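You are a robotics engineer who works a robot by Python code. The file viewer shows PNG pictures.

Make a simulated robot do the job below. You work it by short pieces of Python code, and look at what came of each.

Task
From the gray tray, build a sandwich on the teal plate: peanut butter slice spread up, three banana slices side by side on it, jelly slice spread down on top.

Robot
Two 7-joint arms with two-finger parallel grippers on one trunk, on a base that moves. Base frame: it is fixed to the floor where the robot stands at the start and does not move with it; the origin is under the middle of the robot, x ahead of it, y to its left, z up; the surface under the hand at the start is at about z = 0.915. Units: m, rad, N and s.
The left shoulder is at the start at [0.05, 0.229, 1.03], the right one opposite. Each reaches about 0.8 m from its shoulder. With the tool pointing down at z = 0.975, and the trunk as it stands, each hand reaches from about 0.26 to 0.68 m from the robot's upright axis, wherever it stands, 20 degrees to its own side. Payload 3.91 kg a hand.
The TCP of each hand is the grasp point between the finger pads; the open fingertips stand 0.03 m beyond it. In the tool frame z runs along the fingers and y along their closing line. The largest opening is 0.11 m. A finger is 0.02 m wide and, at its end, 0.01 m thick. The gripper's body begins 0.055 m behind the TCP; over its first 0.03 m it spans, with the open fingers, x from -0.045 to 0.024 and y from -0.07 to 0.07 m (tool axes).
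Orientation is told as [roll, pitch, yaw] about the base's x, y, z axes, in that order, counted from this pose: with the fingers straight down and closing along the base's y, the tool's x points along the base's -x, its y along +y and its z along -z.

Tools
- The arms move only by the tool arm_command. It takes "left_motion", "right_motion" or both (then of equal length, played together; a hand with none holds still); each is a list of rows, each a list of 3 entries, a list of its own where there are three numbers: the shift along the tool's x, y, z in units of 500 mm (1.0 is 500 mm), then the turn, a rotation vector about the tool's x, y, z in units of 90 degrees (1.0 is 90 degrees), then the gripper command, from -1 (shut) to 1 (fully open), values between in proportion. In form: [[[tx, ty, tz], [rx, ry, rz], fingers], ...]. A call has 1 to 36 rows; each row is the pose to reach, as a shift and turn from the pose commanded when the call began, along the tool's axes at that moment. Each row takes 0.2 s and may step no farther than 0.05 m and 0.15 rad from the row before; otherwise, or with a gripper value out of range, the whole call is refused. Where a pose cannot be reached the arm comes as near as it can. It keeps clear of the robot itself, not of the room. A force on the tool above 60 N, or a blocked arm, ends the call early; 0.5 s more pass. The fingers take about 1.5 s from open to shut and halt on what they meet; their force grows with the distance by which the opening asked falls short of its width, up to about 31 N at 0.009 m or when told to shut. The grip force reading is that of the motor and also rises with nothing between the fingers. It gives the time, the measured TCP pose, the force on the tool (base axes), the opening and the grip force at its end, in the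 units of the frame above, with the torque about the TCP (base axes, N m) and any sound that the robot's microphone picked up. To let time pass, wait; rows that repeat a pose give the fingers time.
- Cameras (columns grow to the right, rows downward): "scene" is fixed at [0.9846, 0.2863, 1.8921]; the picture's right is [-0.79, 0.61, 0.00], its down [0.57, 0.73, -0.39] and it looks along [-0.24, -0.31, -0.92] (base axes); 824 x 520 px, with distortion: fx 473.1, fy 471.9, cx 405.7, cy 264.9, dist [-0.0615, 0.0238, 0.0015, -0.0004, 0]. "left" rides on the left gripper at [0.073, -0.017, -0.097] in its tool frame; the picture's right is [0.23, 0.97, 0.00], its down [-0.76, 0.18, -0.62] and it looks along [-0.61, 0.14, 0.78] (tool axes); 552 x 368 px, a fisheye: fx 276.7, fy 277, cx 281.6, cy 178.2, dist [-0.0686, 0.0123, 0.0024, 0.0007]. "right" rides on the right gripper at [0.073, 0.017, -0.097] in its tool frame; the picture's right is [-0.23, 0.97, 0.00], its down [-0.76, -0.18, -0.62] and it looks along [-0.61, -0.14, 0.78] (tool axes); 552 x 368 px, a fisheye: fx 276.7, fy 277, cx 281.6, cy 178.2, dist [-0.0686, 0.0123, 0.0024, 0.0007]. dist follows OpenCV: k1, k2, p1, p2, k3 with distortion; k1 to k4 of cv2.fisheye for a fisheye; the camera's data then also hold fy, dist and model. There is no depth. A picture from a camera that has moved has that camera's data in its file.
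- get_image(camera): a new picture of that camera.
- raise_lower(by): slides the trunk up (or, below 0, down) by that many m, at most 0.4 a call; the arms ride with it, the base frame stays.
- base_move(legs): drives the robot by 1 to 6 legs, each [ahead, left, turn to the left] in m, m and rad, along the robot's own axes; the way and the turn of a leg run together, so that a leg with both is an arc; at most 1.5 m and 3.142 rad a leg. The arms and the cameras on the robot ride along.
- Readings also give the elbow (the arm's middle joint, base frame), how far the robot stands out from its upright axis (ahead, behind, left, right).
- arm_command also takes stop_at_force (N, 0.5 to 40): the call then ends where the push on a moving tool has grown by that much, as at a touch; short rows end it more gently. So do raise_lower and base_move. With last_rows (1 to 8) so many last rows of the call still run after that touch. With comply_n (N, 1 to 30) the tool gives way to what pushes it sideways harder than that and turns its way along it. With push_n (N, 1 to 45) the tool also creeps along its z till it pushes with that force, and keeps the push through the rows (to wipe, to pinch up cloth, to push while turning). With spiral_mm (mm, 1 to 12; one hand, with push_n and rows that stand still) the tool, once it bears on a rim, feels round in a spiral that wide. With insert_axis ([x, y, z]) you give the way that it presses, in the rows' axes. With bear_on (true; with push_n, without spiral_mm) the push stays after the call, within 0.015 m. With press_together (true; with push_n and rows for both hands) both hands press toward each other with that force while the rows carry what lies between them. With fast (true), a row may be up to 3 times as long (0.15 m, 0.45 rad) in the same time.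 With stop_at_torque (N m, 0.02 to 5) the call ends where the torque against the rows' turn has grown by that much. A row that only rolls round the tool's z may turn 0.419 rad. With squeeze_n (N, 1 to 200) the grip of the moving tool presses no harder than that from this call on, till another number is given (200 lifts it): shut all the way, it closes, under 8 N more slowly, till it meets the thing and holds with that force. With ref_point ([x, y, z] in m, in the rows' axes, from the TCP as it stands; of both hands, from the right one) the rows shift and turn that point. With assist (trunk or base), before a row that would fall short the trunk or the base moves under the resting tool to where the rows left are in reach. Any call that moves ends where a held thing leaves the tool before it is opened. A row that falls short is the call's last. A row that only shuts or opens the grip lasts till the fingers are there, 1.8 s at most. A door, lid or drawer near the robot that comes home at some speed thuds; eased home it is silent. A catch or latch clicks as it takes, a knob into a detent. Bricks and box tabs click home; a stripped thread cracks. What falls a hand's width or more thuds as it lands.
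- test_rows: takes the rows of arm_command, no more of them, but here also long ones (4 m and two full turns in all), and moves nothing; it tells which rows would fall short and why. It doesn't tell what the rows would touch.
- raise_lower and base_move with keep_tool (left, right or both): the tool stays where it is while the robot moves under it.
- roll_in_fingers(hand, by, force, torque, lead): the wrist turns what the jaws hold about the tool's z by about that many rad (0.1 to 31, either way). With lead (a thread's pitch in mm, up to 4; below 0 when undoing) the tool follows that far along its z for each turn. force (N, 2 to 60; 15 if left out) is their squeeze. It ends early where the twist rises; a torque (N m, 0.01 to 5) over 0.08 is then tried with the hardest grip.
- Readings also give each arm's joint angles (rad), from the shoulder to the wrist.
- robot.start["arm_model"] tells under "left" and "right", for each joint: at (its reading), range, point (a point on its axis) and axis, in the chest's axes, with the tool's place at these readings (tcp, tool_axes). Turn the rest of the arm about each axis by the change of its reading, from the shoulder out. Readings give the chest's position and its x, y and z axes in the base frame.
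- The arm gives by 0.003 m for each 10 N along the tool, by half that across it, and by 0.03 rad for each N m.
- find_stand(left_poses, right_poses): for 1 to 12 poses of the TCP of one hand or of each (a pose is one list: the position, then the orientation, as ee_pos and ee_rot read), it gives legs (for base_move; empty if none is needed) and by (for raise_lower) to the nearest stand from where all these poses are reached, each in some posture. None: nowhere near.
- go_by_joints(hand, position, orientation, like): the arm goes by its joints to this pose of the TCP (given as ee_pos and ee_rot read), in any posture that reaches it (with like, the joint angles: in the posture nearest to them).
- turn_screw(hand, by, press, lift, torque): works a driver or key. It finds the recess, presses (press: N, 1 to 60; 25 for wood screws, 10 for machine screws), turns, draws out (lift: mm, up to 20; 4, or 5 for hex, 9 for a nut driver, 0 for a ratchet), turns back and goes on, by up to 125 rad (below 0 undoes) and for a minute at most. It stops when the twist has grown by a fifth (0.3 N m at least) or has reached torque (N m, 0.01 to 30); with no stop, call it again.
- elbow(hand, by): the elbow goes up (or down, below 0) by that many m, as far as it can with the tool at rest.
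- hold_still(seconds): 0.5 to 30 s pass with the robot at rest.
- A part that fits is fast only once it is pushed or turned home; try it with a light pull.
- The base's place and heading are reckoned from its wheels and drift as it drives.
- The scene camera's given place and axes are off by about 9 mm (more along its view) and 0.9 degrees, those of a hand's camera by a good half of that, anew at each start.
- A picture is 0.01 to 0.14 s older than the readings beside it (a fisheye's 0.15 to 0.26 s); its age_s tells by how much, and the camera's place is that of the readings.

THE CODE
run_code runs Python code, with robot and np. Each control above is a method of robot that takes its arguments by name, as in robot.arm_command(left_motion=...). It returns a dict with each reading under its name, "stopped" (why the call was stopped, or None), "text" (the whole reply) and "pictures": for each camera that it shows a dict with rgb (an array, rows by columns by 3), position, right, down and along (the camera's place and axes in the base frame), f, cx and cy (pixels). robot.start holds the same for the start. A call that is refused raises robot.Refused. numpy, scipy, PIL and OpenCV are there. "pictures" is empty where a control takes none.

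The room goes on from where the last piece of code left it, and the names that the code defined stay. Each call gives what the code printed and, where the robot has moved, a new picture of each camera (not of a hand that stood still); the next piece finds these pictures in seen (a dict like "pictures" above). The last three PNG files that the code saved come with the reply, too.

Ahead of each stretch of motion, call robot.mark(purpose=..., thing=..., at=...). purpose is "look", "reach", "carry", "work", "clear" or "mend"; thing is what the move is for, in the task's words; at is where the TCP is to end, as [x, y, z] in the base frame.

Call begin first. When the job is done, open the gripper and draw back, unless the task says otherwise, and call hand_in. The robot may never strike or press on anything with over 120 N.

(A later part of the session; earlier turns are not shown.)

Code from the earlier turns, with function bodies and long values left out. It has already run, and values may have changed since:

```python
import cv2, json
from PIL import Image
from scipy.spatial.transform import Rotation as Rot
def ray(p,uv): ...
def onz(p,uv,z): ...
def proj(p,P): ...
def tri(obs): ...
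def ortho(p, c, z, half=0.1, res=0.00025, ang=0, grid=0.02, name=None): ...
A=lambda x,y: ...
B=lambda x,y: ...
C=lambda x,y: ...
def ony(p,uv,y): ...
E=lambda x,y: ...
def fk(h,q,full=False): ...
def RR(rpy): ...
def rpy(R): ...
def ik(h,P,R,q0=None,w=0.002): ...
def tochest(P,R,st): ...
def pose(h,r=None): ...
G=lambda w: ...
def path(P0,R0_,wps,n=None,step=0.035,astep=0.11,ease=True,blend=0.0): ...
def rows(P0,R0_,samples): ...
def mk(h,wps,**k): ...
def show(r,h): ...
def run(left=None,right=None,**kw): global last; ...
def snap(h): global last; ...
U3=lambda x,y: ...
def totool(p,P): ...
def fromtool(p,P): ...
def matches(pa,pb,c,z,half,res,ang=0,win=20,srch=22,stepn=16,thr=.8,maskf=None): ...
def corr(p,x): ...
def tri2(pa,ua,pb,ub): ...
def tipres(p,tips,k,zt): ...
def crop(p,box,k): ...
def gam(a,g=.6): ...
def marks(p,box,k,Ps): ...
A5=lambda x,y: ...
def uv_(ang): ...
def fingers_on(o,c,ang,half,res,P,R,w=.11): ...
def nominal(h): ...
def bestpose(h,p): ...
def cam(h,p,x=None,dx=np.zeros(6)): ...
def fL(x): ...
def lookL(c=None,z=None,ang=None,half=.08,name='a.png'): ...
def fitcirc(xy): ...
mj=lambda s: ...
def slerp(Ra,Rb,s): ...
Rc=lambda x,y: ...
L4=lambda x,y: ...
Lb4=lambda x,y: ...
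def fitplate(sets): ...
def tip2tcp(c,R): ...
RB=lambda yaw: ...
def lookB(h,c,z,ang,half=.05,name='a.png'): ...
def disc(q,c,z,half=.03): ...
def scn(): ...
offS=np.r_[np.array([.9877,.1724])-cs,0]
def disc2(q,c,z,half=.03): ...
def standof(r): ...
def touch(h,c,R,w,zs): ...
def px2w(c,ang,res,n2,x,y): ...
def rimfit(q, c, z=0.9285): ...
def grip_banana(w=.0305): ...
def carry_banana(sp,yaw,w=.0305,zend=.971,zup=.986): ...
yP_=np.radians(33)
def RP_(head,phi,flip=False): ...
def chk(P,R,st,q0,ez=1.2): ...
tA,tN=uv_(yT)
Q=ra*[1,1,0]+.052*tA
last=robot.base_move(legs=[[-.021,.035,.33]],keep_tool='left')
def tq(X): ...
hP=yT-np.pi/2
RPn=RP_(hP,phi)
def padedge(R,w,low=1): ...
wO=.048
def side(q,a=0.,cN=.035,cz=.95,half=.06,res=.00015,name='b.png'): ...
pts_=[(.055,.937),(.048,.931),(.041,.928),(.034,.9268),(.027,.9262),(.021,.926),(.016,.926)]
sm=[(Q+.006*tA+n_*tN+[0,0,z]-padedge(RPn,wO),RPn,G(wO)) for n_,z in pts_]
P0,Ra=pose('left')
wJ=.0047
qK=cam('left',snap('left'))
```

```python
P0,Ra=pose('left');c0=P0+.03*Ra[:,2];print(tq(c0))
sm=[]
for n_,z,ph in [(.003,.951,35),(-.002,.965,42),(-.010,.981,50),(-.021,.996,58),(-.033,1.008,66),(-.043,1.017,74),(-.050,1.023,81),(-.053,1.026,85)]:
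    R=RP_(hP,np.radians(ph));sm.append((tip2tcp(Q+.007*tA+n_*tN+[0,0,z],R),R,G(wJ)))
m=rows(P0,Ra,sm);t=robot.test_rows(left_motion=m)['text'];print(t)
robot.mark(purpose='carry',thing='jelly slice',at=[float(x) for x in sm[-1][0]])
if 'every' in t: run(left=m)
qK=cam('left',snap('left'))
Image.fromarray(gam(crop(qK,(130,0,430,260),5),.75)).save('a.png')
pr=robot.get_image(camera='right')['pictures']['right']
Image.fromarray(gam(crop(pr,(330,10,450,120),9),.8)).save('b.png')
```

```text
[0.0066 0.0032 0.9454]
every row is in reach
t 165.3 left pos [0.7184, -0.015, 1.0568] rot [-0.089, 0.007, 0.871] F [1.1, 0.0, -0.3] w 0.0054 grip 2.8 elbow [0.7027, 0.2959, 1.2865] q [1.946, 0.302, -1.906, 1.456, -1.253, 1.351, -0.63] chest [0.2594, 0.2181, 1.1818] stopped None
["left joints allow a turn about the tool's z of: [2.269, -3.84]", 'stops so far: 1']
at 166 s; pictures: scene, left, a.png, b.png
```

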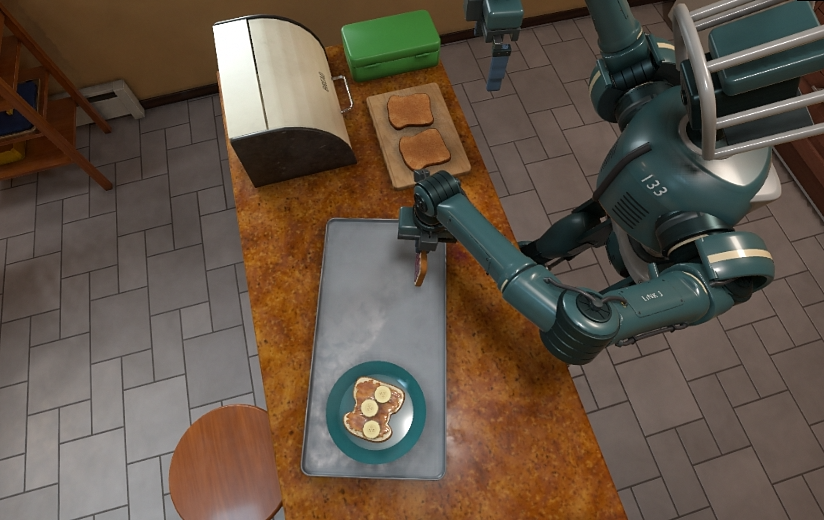

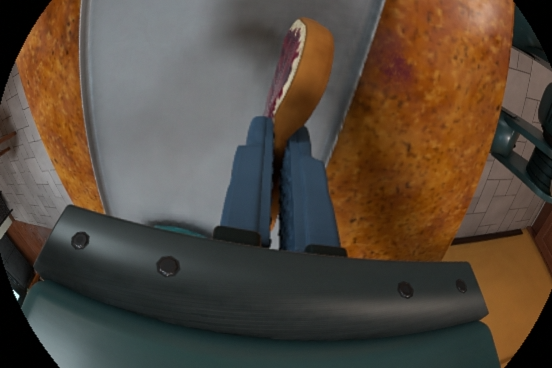

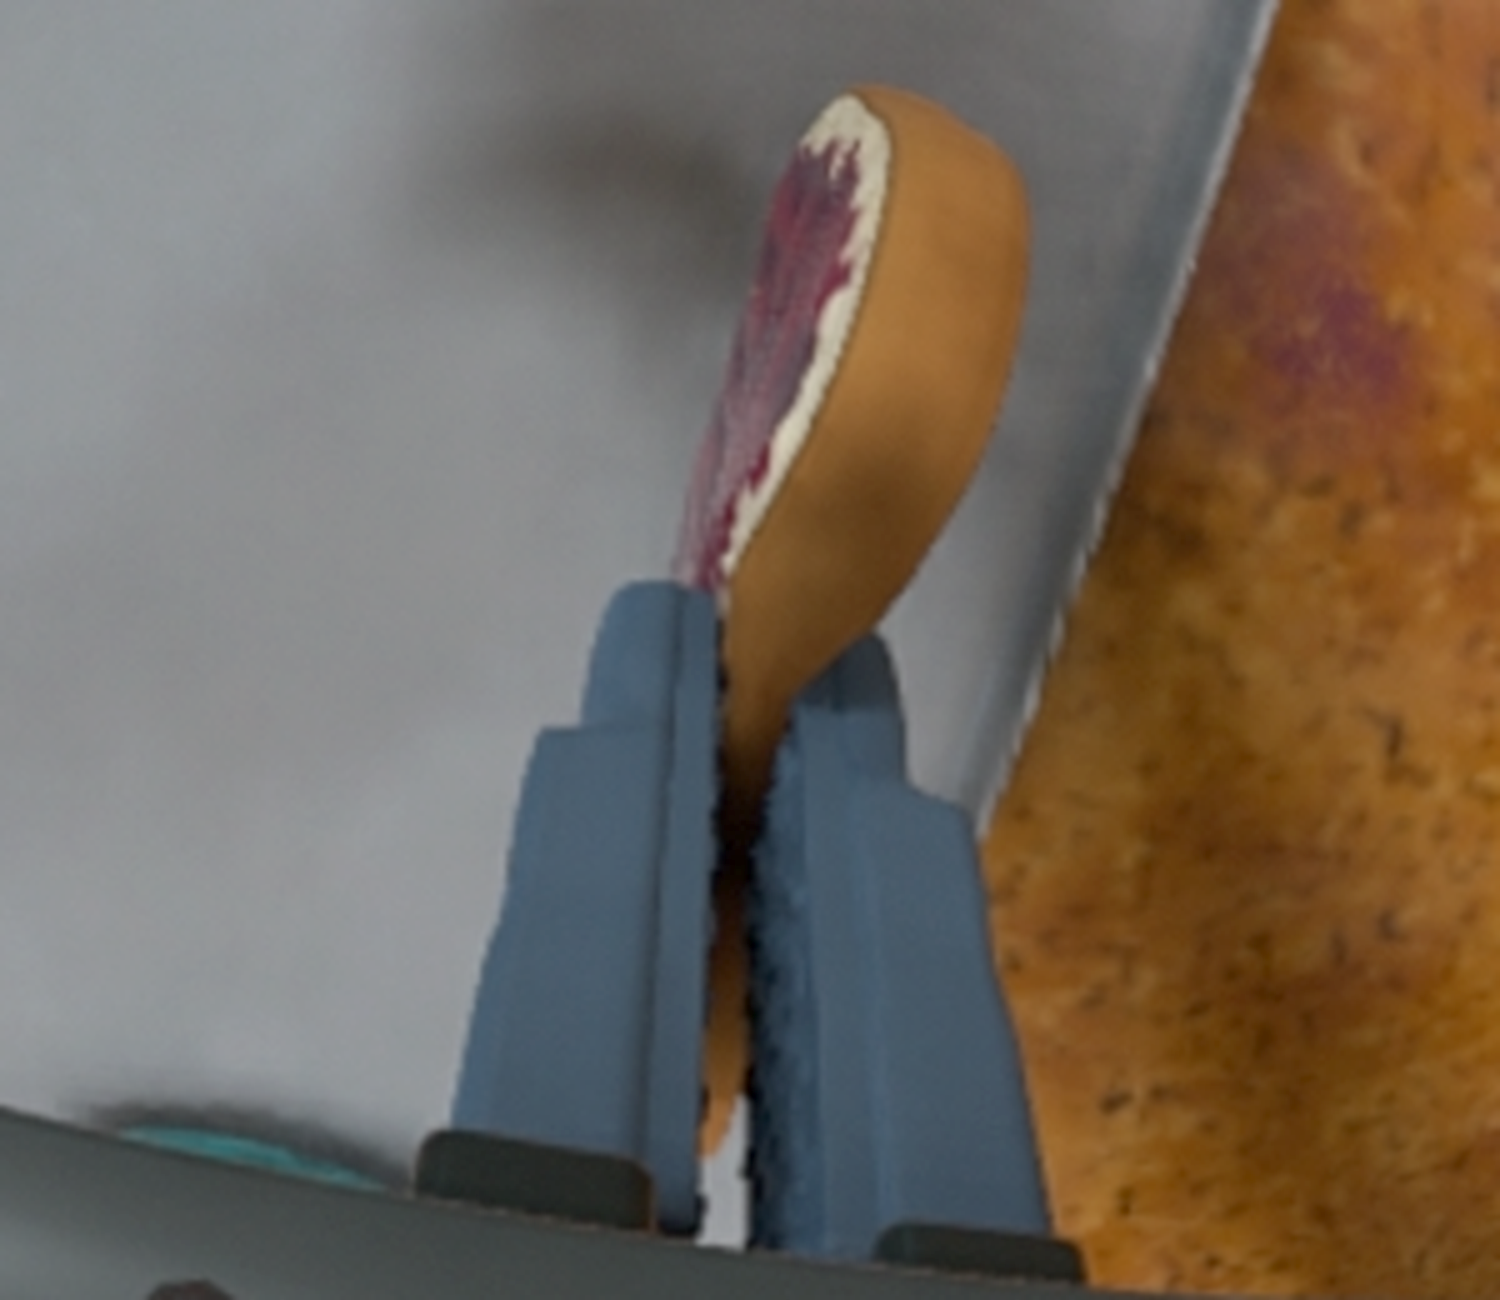

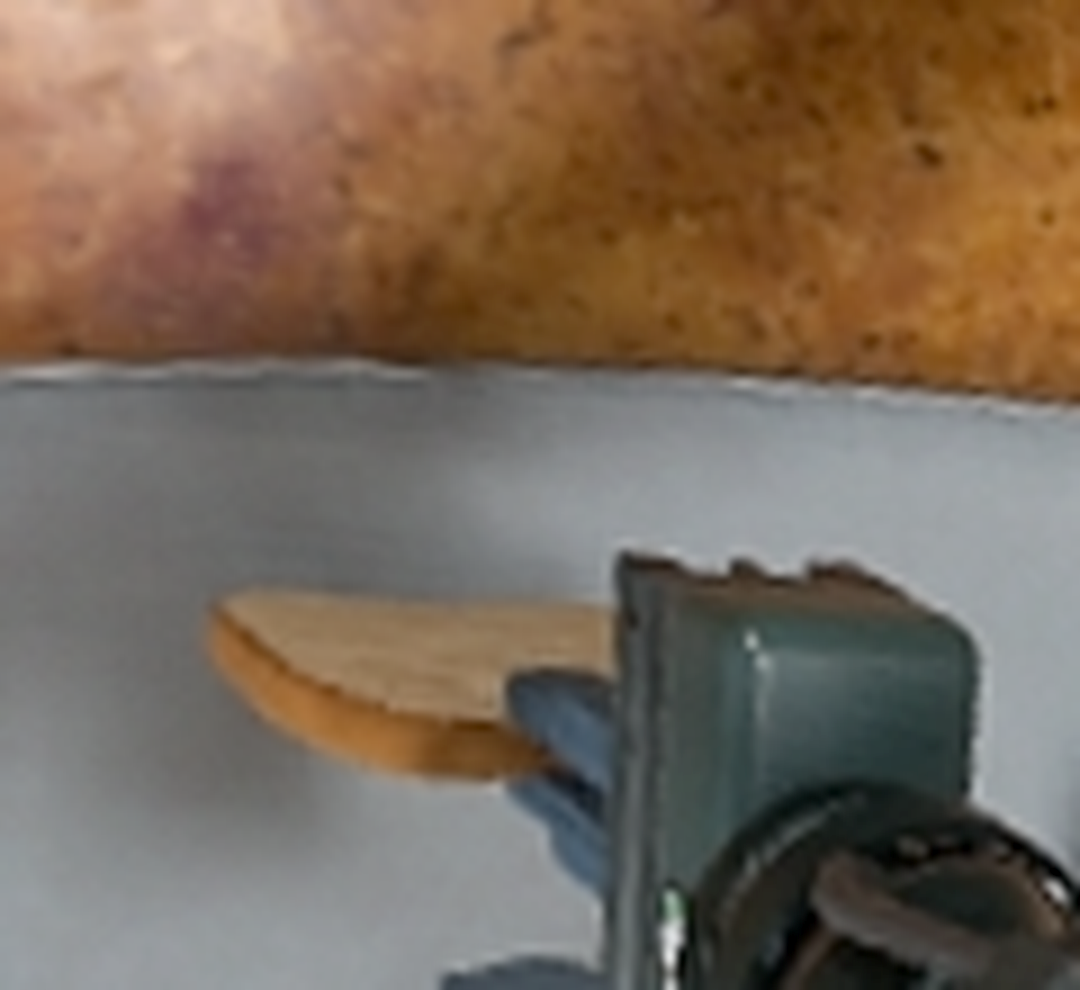

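```python
PL=np.array([.9882,.1725,0])
P0,Ra=pose('left');c0=P0+.03*Ra[:,2];e0=rpy(Ra)
hL=yP_-np.pi/2;dL=np.array([np.cos(hL),np.sin(hL),0]);aL=np.array([np.cos(yP_),np.sin(yP_),0])
c1=PL+.016*dL+[0,0,1.038];y1_=hL+1.5*np.pi;r1_=np.radians(50)
print(np.abs(RR([r1_,0,y1_])-RP_(hL,np.radians(40),True)).max())
sst=lambda x:(lambda x:x*x*(3-2*x))(np.clip(x,0,1))
S=np.linspace(0,1,400)
def st_(s):
    R=RR([e0[0]+(r1_-e0[0])*(np.clip((s-.4)/.6,0,1)**1.5),0,e0[2]+(y1_-e0[2])*(1-np.clip(1-s/.95,0,1)**1.25)])
    c=c0+(c1-c0)*sst(s*.9+.1*s*s);c[2]=c0[2]+(c1[2]-c0[2])*sst(s*1.6)
    return tip2tcp(c,R),R
tr=[st_(s) for s in S];L=np.r_[0,np.cumsum([max(np.linalg.norm(a[0]-b[0])/.035,Rot.from_matrix(a[1]@b[1].T).magnitude()/.142) for a,b in zip(tr[1:],tr[:-1])])]
n=int(np.ceil(L[-1]))+2;w_=np.ones(n);w_[0]=.45;w_[-2]=.7;w_[-1]=.3
sm=[(*st_(np.interp(x,L,S)),G(wJ)) for x in np.cumsum(w_)/w_.sum()*L[-1]]
m=rows(P0,Ra,sm);t=robot.test_rows(left_motion=m)['text'];print(n,t)
robot.mark(purpose='carry',thing='jelly slice',at=[float(x) for x in sm[-1][0]])
if 'every' in t:
    run(left=m)
    qK=cam('left',snap('left'))
    Image.fromarray(gam(crop(qK,(130,0,480,260),4),.75)).save('a.png')
    pr=robot.get_image(camera='right')['pictures']['right'];ps=scn()
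    Image.fromarray(np.hstack([gam(crop(pr,(420,55,530,165),8),.8),gam(crop(ps,(320,360,430,470),8),.8)])).save('b.png')
```

```text
1.1102230246251565e-16
25 every row is in reach
t 171.0 left pos [0.9831, 0.1804, 1.0586] rot [0.869, 0.004, -2.561] F [0.1, 0.7, -1.2] w 0.0053 grip 2.8 elbow [0.7023, 0.5169, 1.2339] q [1.957, 1.042, -2.138, 1.435, -1.178, 0.511, 1.351] chest [0.2589, 0.2183, 1.1809] stopped None
["left joints allow a turn about the tool's z of: [4.363, -1.92]", 'stops so far: 1']
at 171 s; pictures: scene, left, a.png, b.png
```

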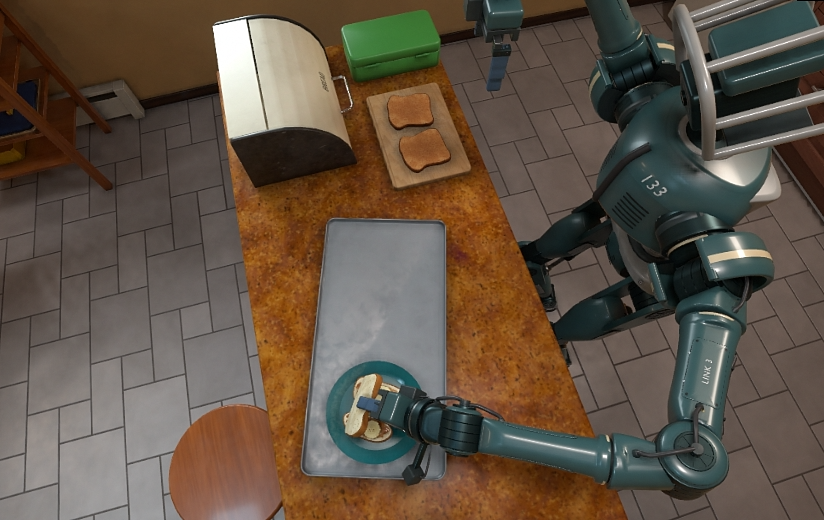

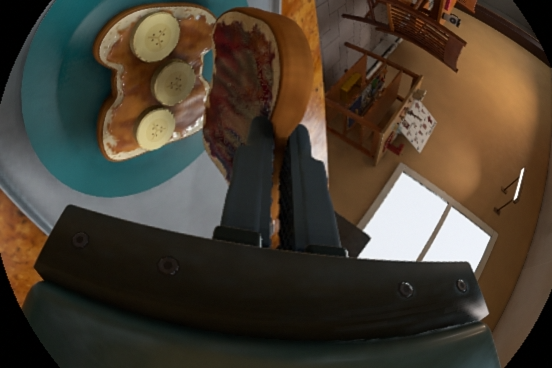

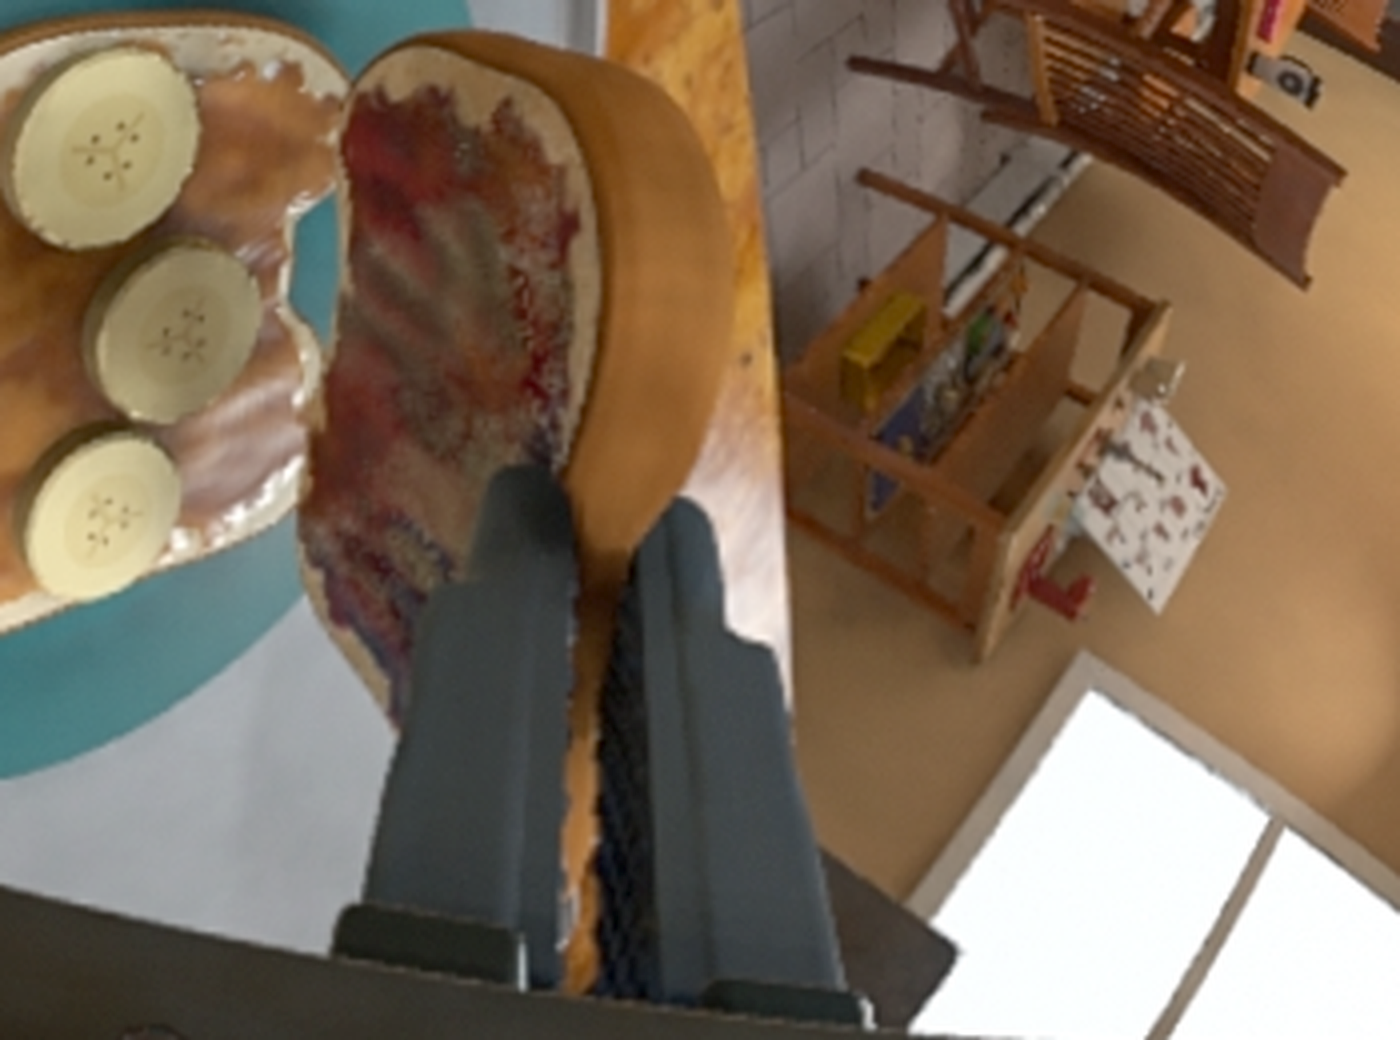

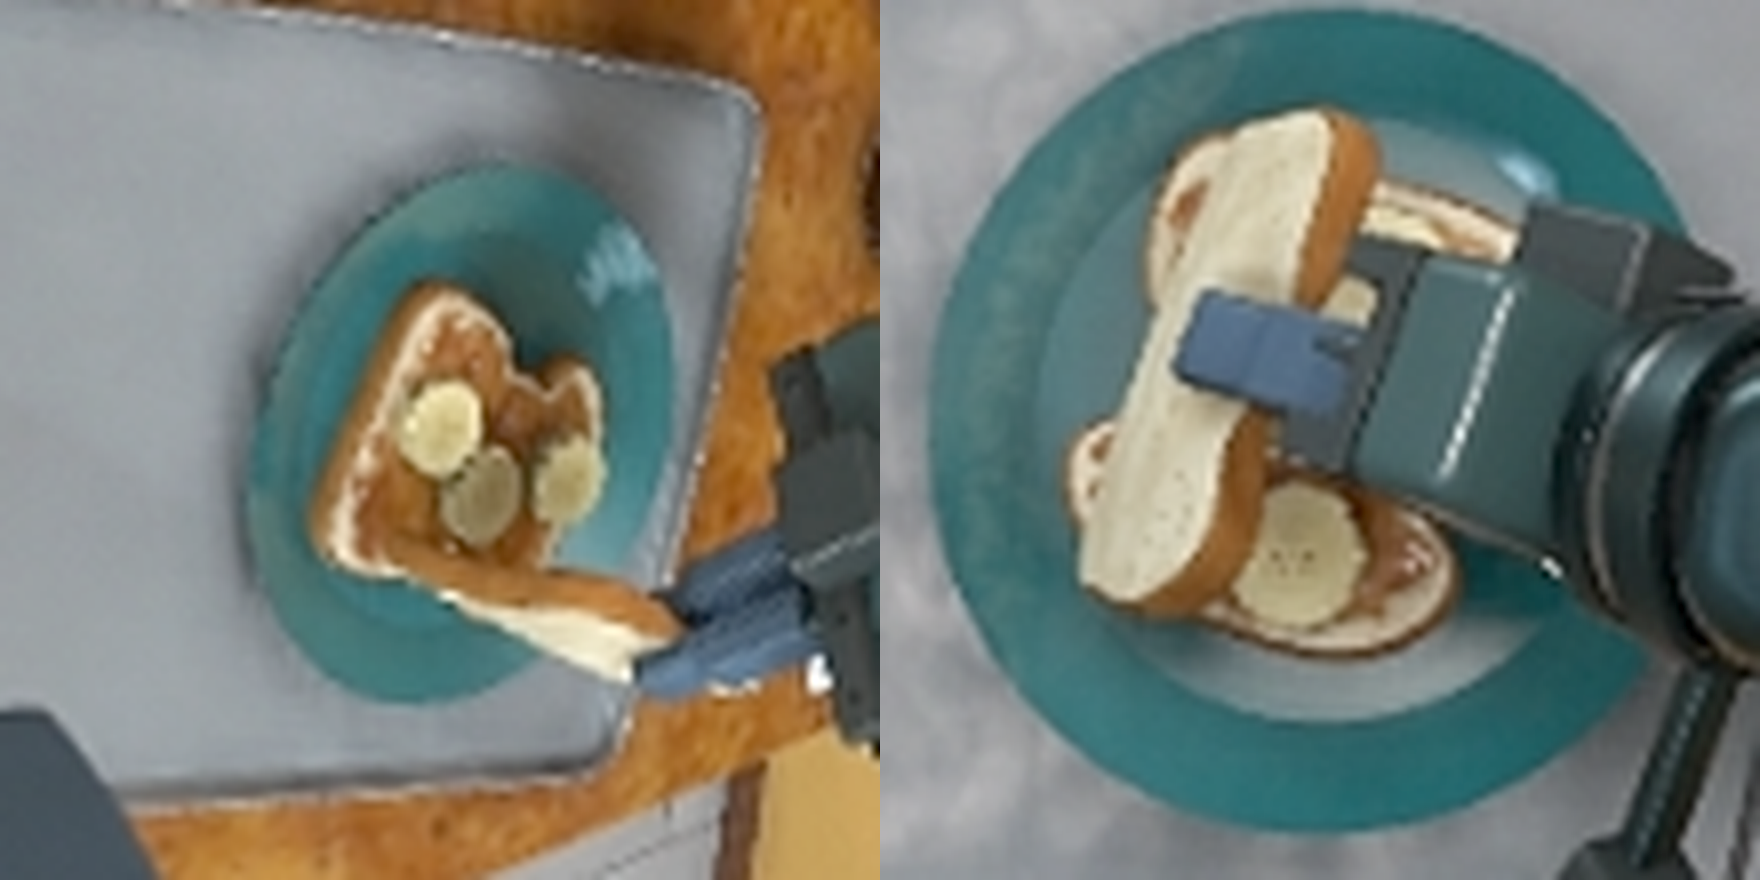

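```python
def tl(X): return np.round([(X-PL)@aL,(X-PL)@dL,X[2]],4)
print('tip',tl(qK['tcp']+.03*qK['Rt'][:,2]),'cam',tl(qK['position']))
psS=dict(ps);psS['position']=ps['position']+offS+[0,0,0]
Image.fromarray(np.hstack([ortho(psS,PL,z,half=.08,res=.00025,ang=yP_,grid=.01) for z in(.94,.97,1.04)])).save('a.png')
def sideL(q,a,half=.07,res=.000175,cz=.99):
    n=int(2*half/res);ii,jj=np.meshgrid(np.arange(n),np.arange(n),indexing='ij')
    P=PL+a*aL+(-half+jj*res)[...,None]*dL+(cz+half-ii*res)[...,None]*np.array([0,0,1.])
    uv=proj(q,P.reshape(-1,3)).reshape(n,n,2).astype(np.float32)
    o=gam(cv2.remap(np.ascontiguousarray(q['rgb']),uv[...,0],uv[...,1],cv2.INTER_CUBIC),.75).copy()
    for k in range(-7,8):
        x=int((half-k*.01)/res);cv2.line(o,(x,0),(x,n),(200,200,200) if k else (255,0,0),1);cv2.line(o,(0,x),(n,x),(200,200,200) if k else (255,0,0),1)
    return o
Image.fromarray(np.hstack([sideL(qK,.052),ortho(qK,PL,.935,half=.08,res=.0002,ang=yP_,grid=.01)])).save('b.png')
```

```text
tip [-0.0001  0.0135  1.0381] cam [ 0.0667 -0.0853  1.1037]
at 171 s; pictures: a.png, b.png
```

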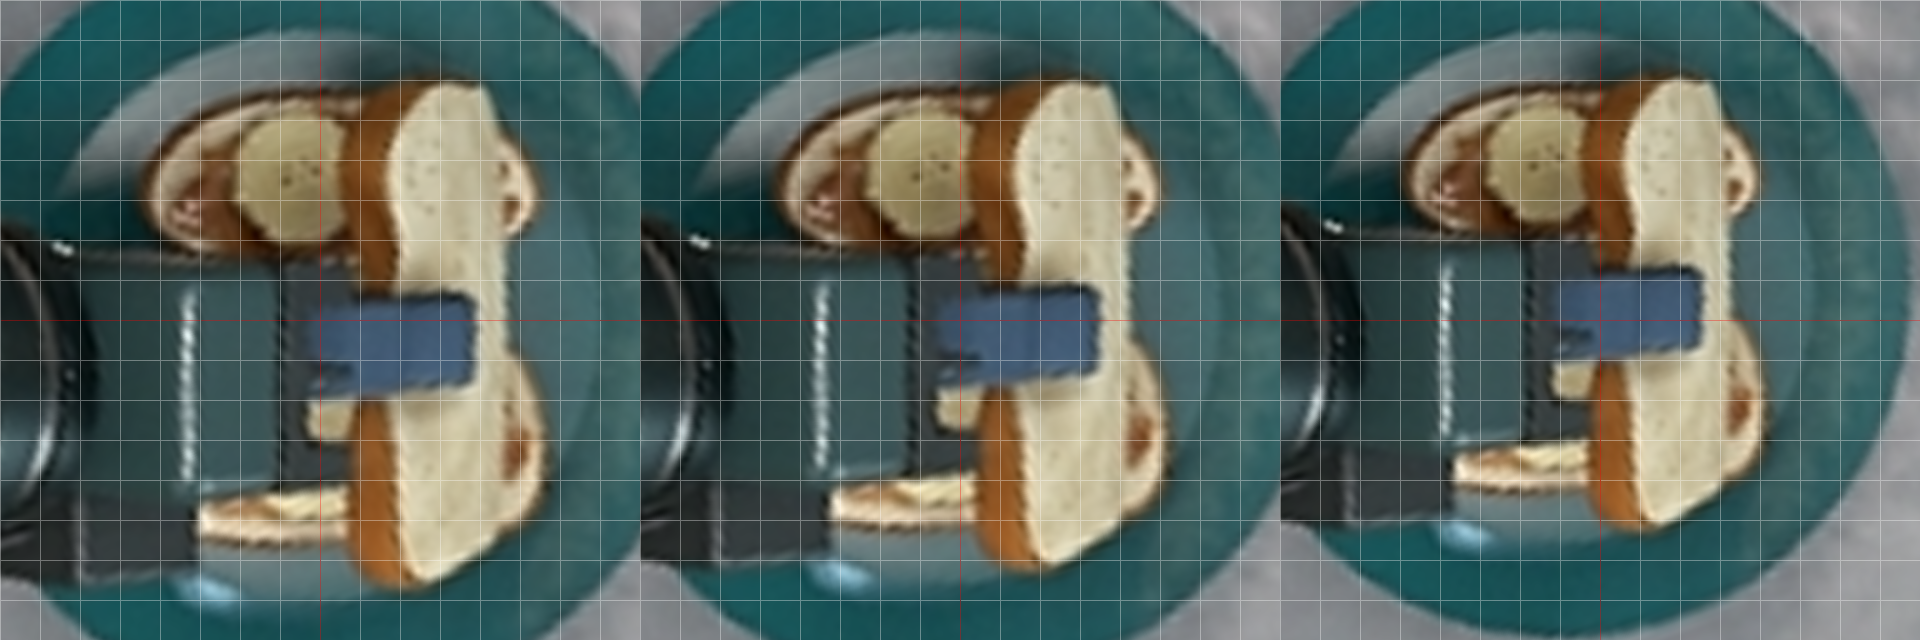

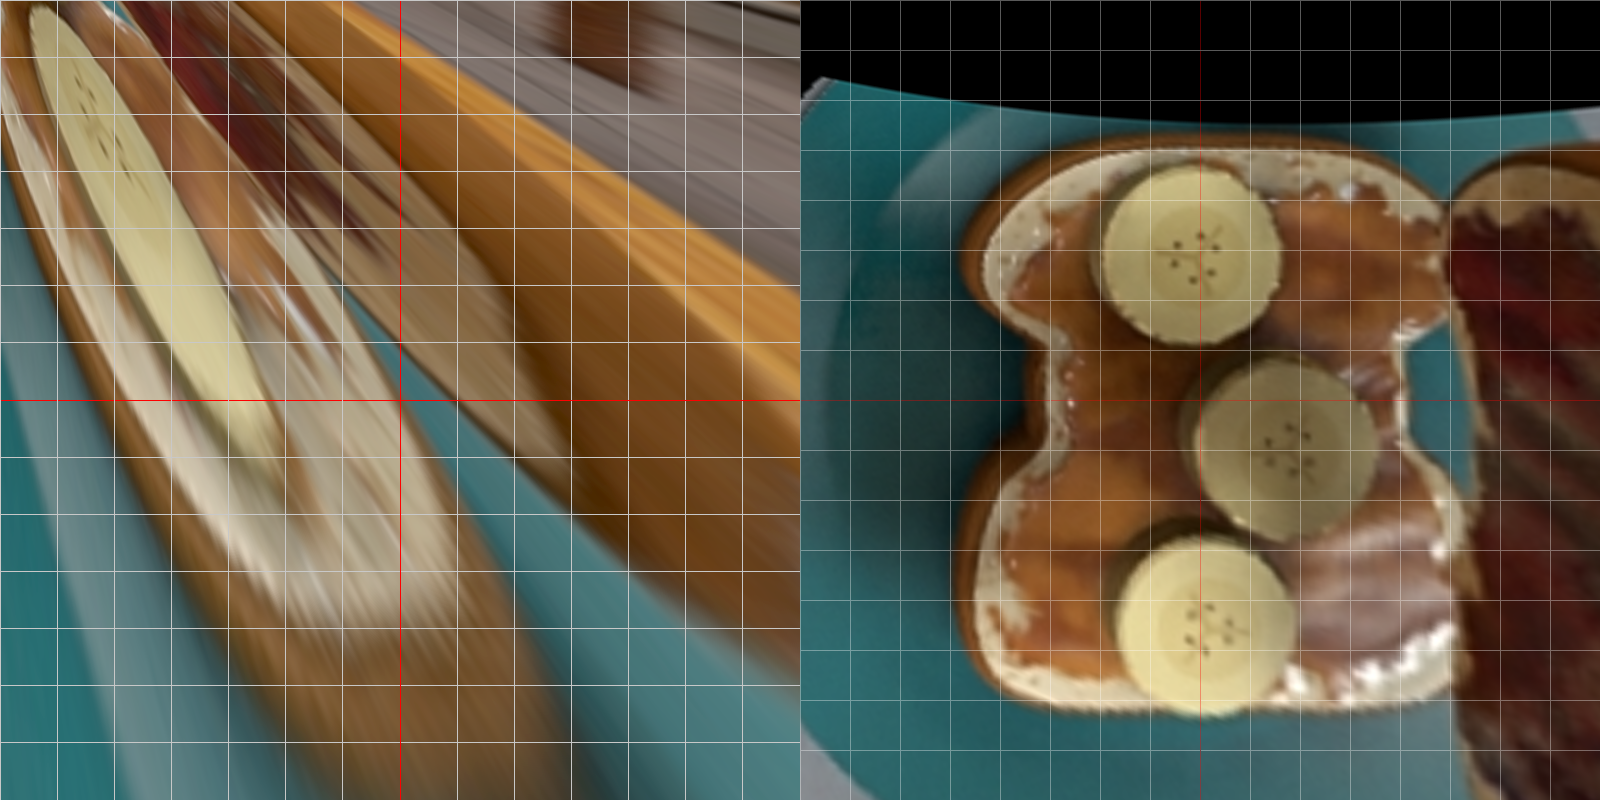

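```python
aT=-.004
def laypose(d,z,ph):
    R=RP_(hL,np.radians(ph),True);return tip2tcp(PL+aT*aL+d*dL+[0,0,z],R),R,G(wJ)
def arc(th,r=.0732,C=(.051,.939)):
    th=np.radians(th);return C[0]-r*np.cos(th)+.006*np.sin(th),C[1]+r*np.sin(th)+.006*np.cos(th)
P0,Ra=pose('left')
sm=[laypose(.022,1.036,40),laypose(.034,1.029,40),laypose(.038,1.020,40),laypose(.038,1.013,40),laypose(.036,1.0105,40),laypose(*arc(67),39),laypose(*arc(58),38),laypose(*arc(50),37)]
m=rows(P0,Ra,sm);t=robot.test_rows(left_motion=m)['text'];print(t)
robot.mark(purpose='carry',thing='jelly slice',at=[float(x) for x in laypose(*arc(14),32)[0]])
def views():
    global qK,ps,pr
    qK=cam('left',snap('left'));print('tip',tl(qK['tcp']+.03*qK['Rt'][:,2]))
    Image.fromarray(gam(crop(qK,(60,0,410,260),4),.75)).save('a.png')
    pr=robot.get_image(camera='right')['pictures']['right'];ps=scn();psS=dict(ps);psS['position']=ps['position']+offS
    Image.fromarray(np.hstack([gam(crop(pr,(425,65,525,165),8),.8),ortho(psS,PL,.95,half=.11,res=.000275,ang=yP_,grid=.01)])).save('b.png')
if 'every' in t: run(left=m);views()
```

```text
every row is in reach
t 173.5 left pos [0.9763, 0.1817, 1.0159] rot [0.925, -0.005, -2.569] F [-0.6, -0.6, -0.7] w 0.0053 grip 2.3 elbow [0.6993, 0.5191, 1.2147] q [1.84, 1.077, -2.121, 1.471, -1.175, 0.363, 1.297] chest [0.259, 0.2181, 1.1809] stopped None
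["left joints allow a turn about the tool's z of: [4.363, -2.094]", 'stops so far: 1']
tip [-0.0046  0.0095  0.9971]
at 173 s; pictures: scene, left, a.png, b.png
```

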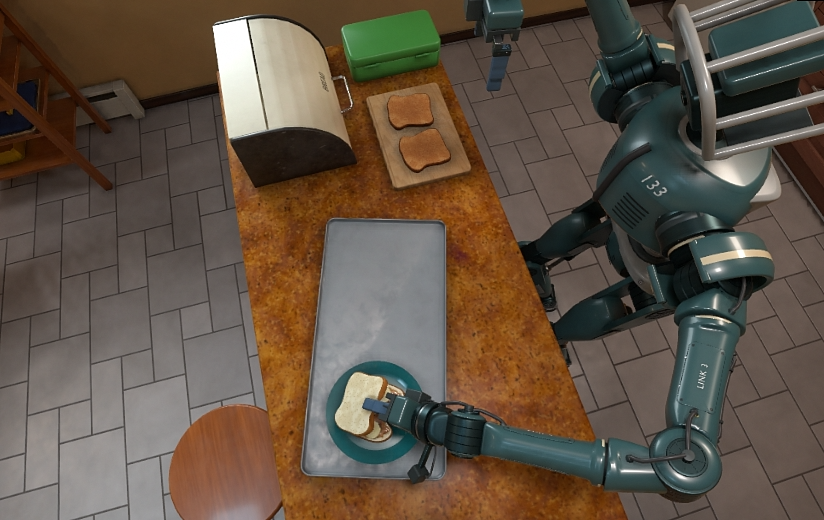

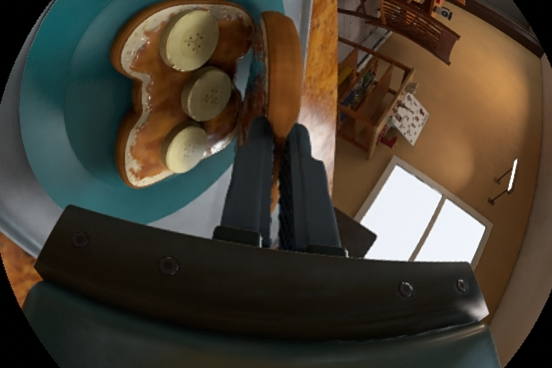

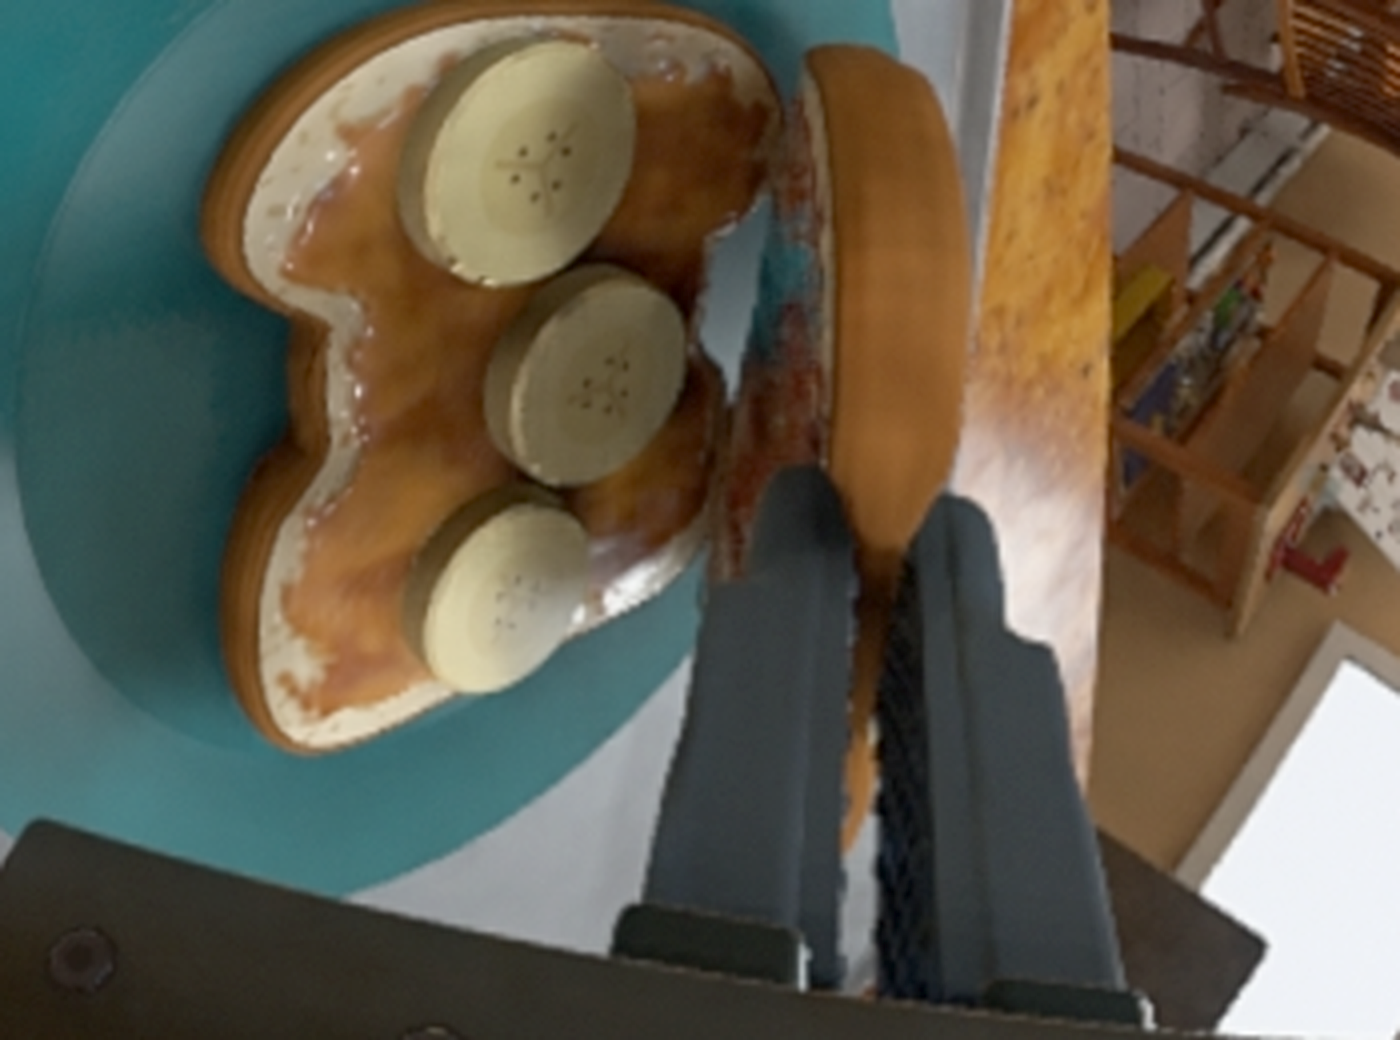

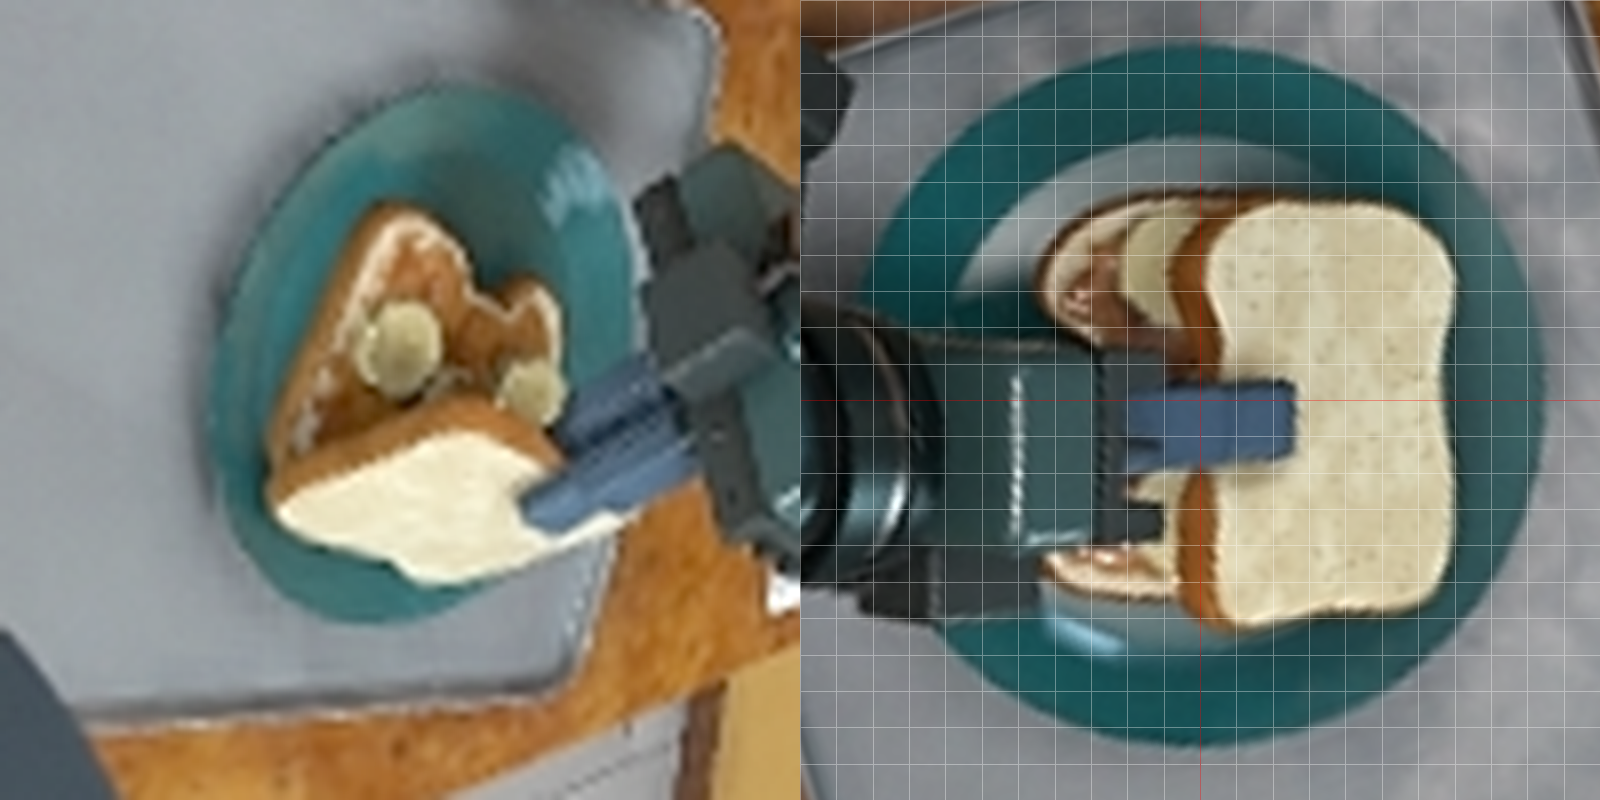

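```python
print(pose('left'))
for th,ph in ((50,37),(40,36),(30,34),(21,33),(15,32)):
    print(th, arc(th), laypose(*arc(th),ph)[0])
views()
```

```text
(array([0.9763, 0.1817, 1.0159]), array([[ 0.8405,  0.3294,  0.4302],
       [ 0.5418, -0.5037, -0.6729],
       [-0.005 ,  0.7986, -0.6018]]))
50 (np.float64(0.008544213629659186), np.float64(0.9989311788944284)) [0.9764 0.1832 1.017 ]
40 (np.float64(-0.0012177275781899586), np.float64(0.9906483196877685)) [0.971  0.1917 1.0083]
30 (np.float64(-0.009393059557020921), np.float64(0.9807961524227066)) [0.9662 0.1991 0.9976]
21 (np.float64(-0.015187879522323368), np.float64(0.9708340164656991)) [0.9629 0.2042 0.9872]
15 (np.float64(-0.018152856213744684), np.float64(0.9637411090592389)) [0.9611 0.2069 0.9796]
tip [-0.0046  0.0095  0.9971]
at 173 s; pictures: a.png, b.png
```

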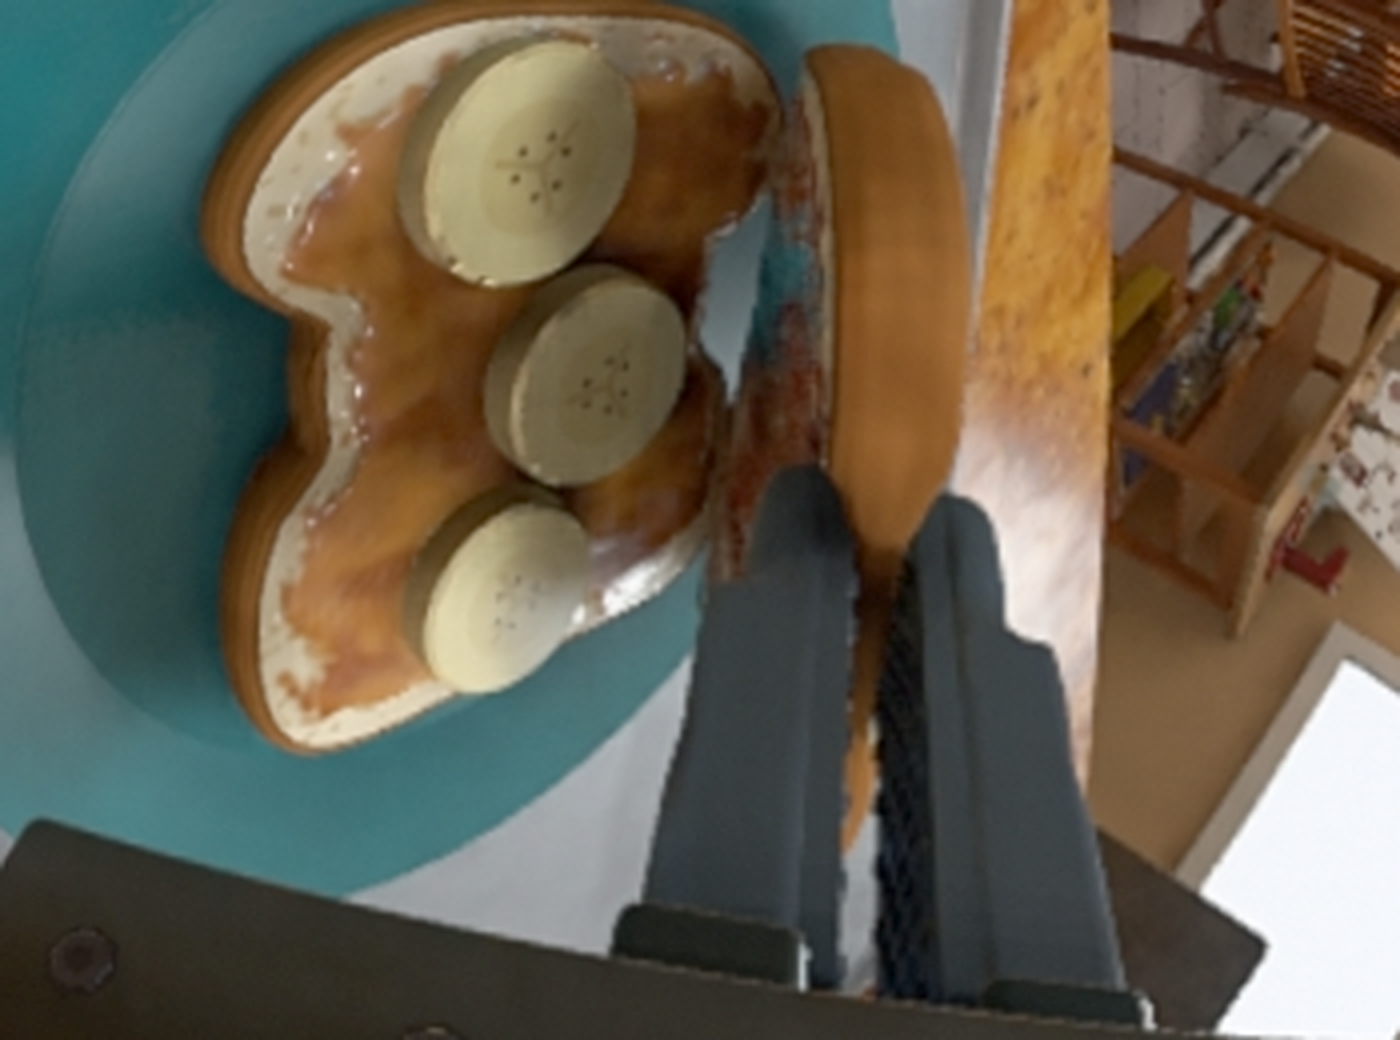

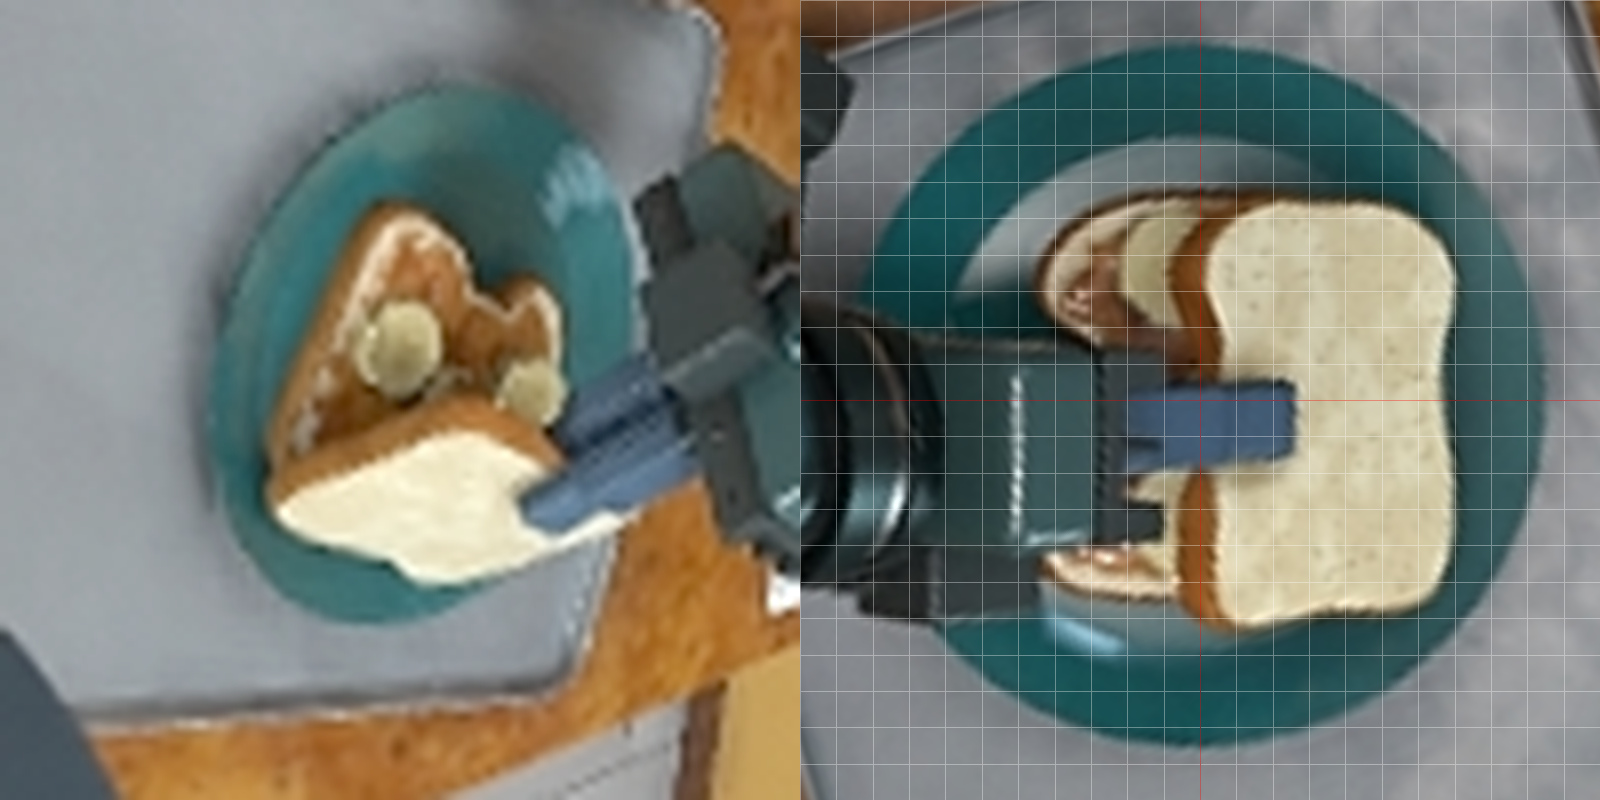

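```python
P0,Ra=pose('left')
sm=[laypose(*arc(th),ph) for th,ph in ((46,36.6),(41,36),(36,35),(31,34),(26,33.2),(22,32.6),(19,32.2))]
m=rows(P0,Ra,sm)
print(robot.test_rows(left_motion=m)['text'][:400])
robot.mark(purpose='carry',thing='jelly slice',at=[float(v) for v in sm[-1][0]])
r=run(left=m)
views()
```

```text
every row is in reach
t 175.2 left pos [0.9624, 0.2061, 0.9848] rot [1.004, 0.003, -2.565] F [-0.2, -0.1, -0.6] w 0.0053 grip 2.5 elbow [0.6898, 0.5501, 1.1974] q [1.738, 1.18, -2.098, 1.559, -1.171, 0.209, 1.204] chest [0.2589, 0.218, 1.1809] stopped None
["left joints allow a turn about the tool's z of: [4.363, -3.142]", 'stops so far: 1']
tip [-0.0031 -0.017   0.9682]
at 175 s; pictures: scene, left, a.png, b.png
```

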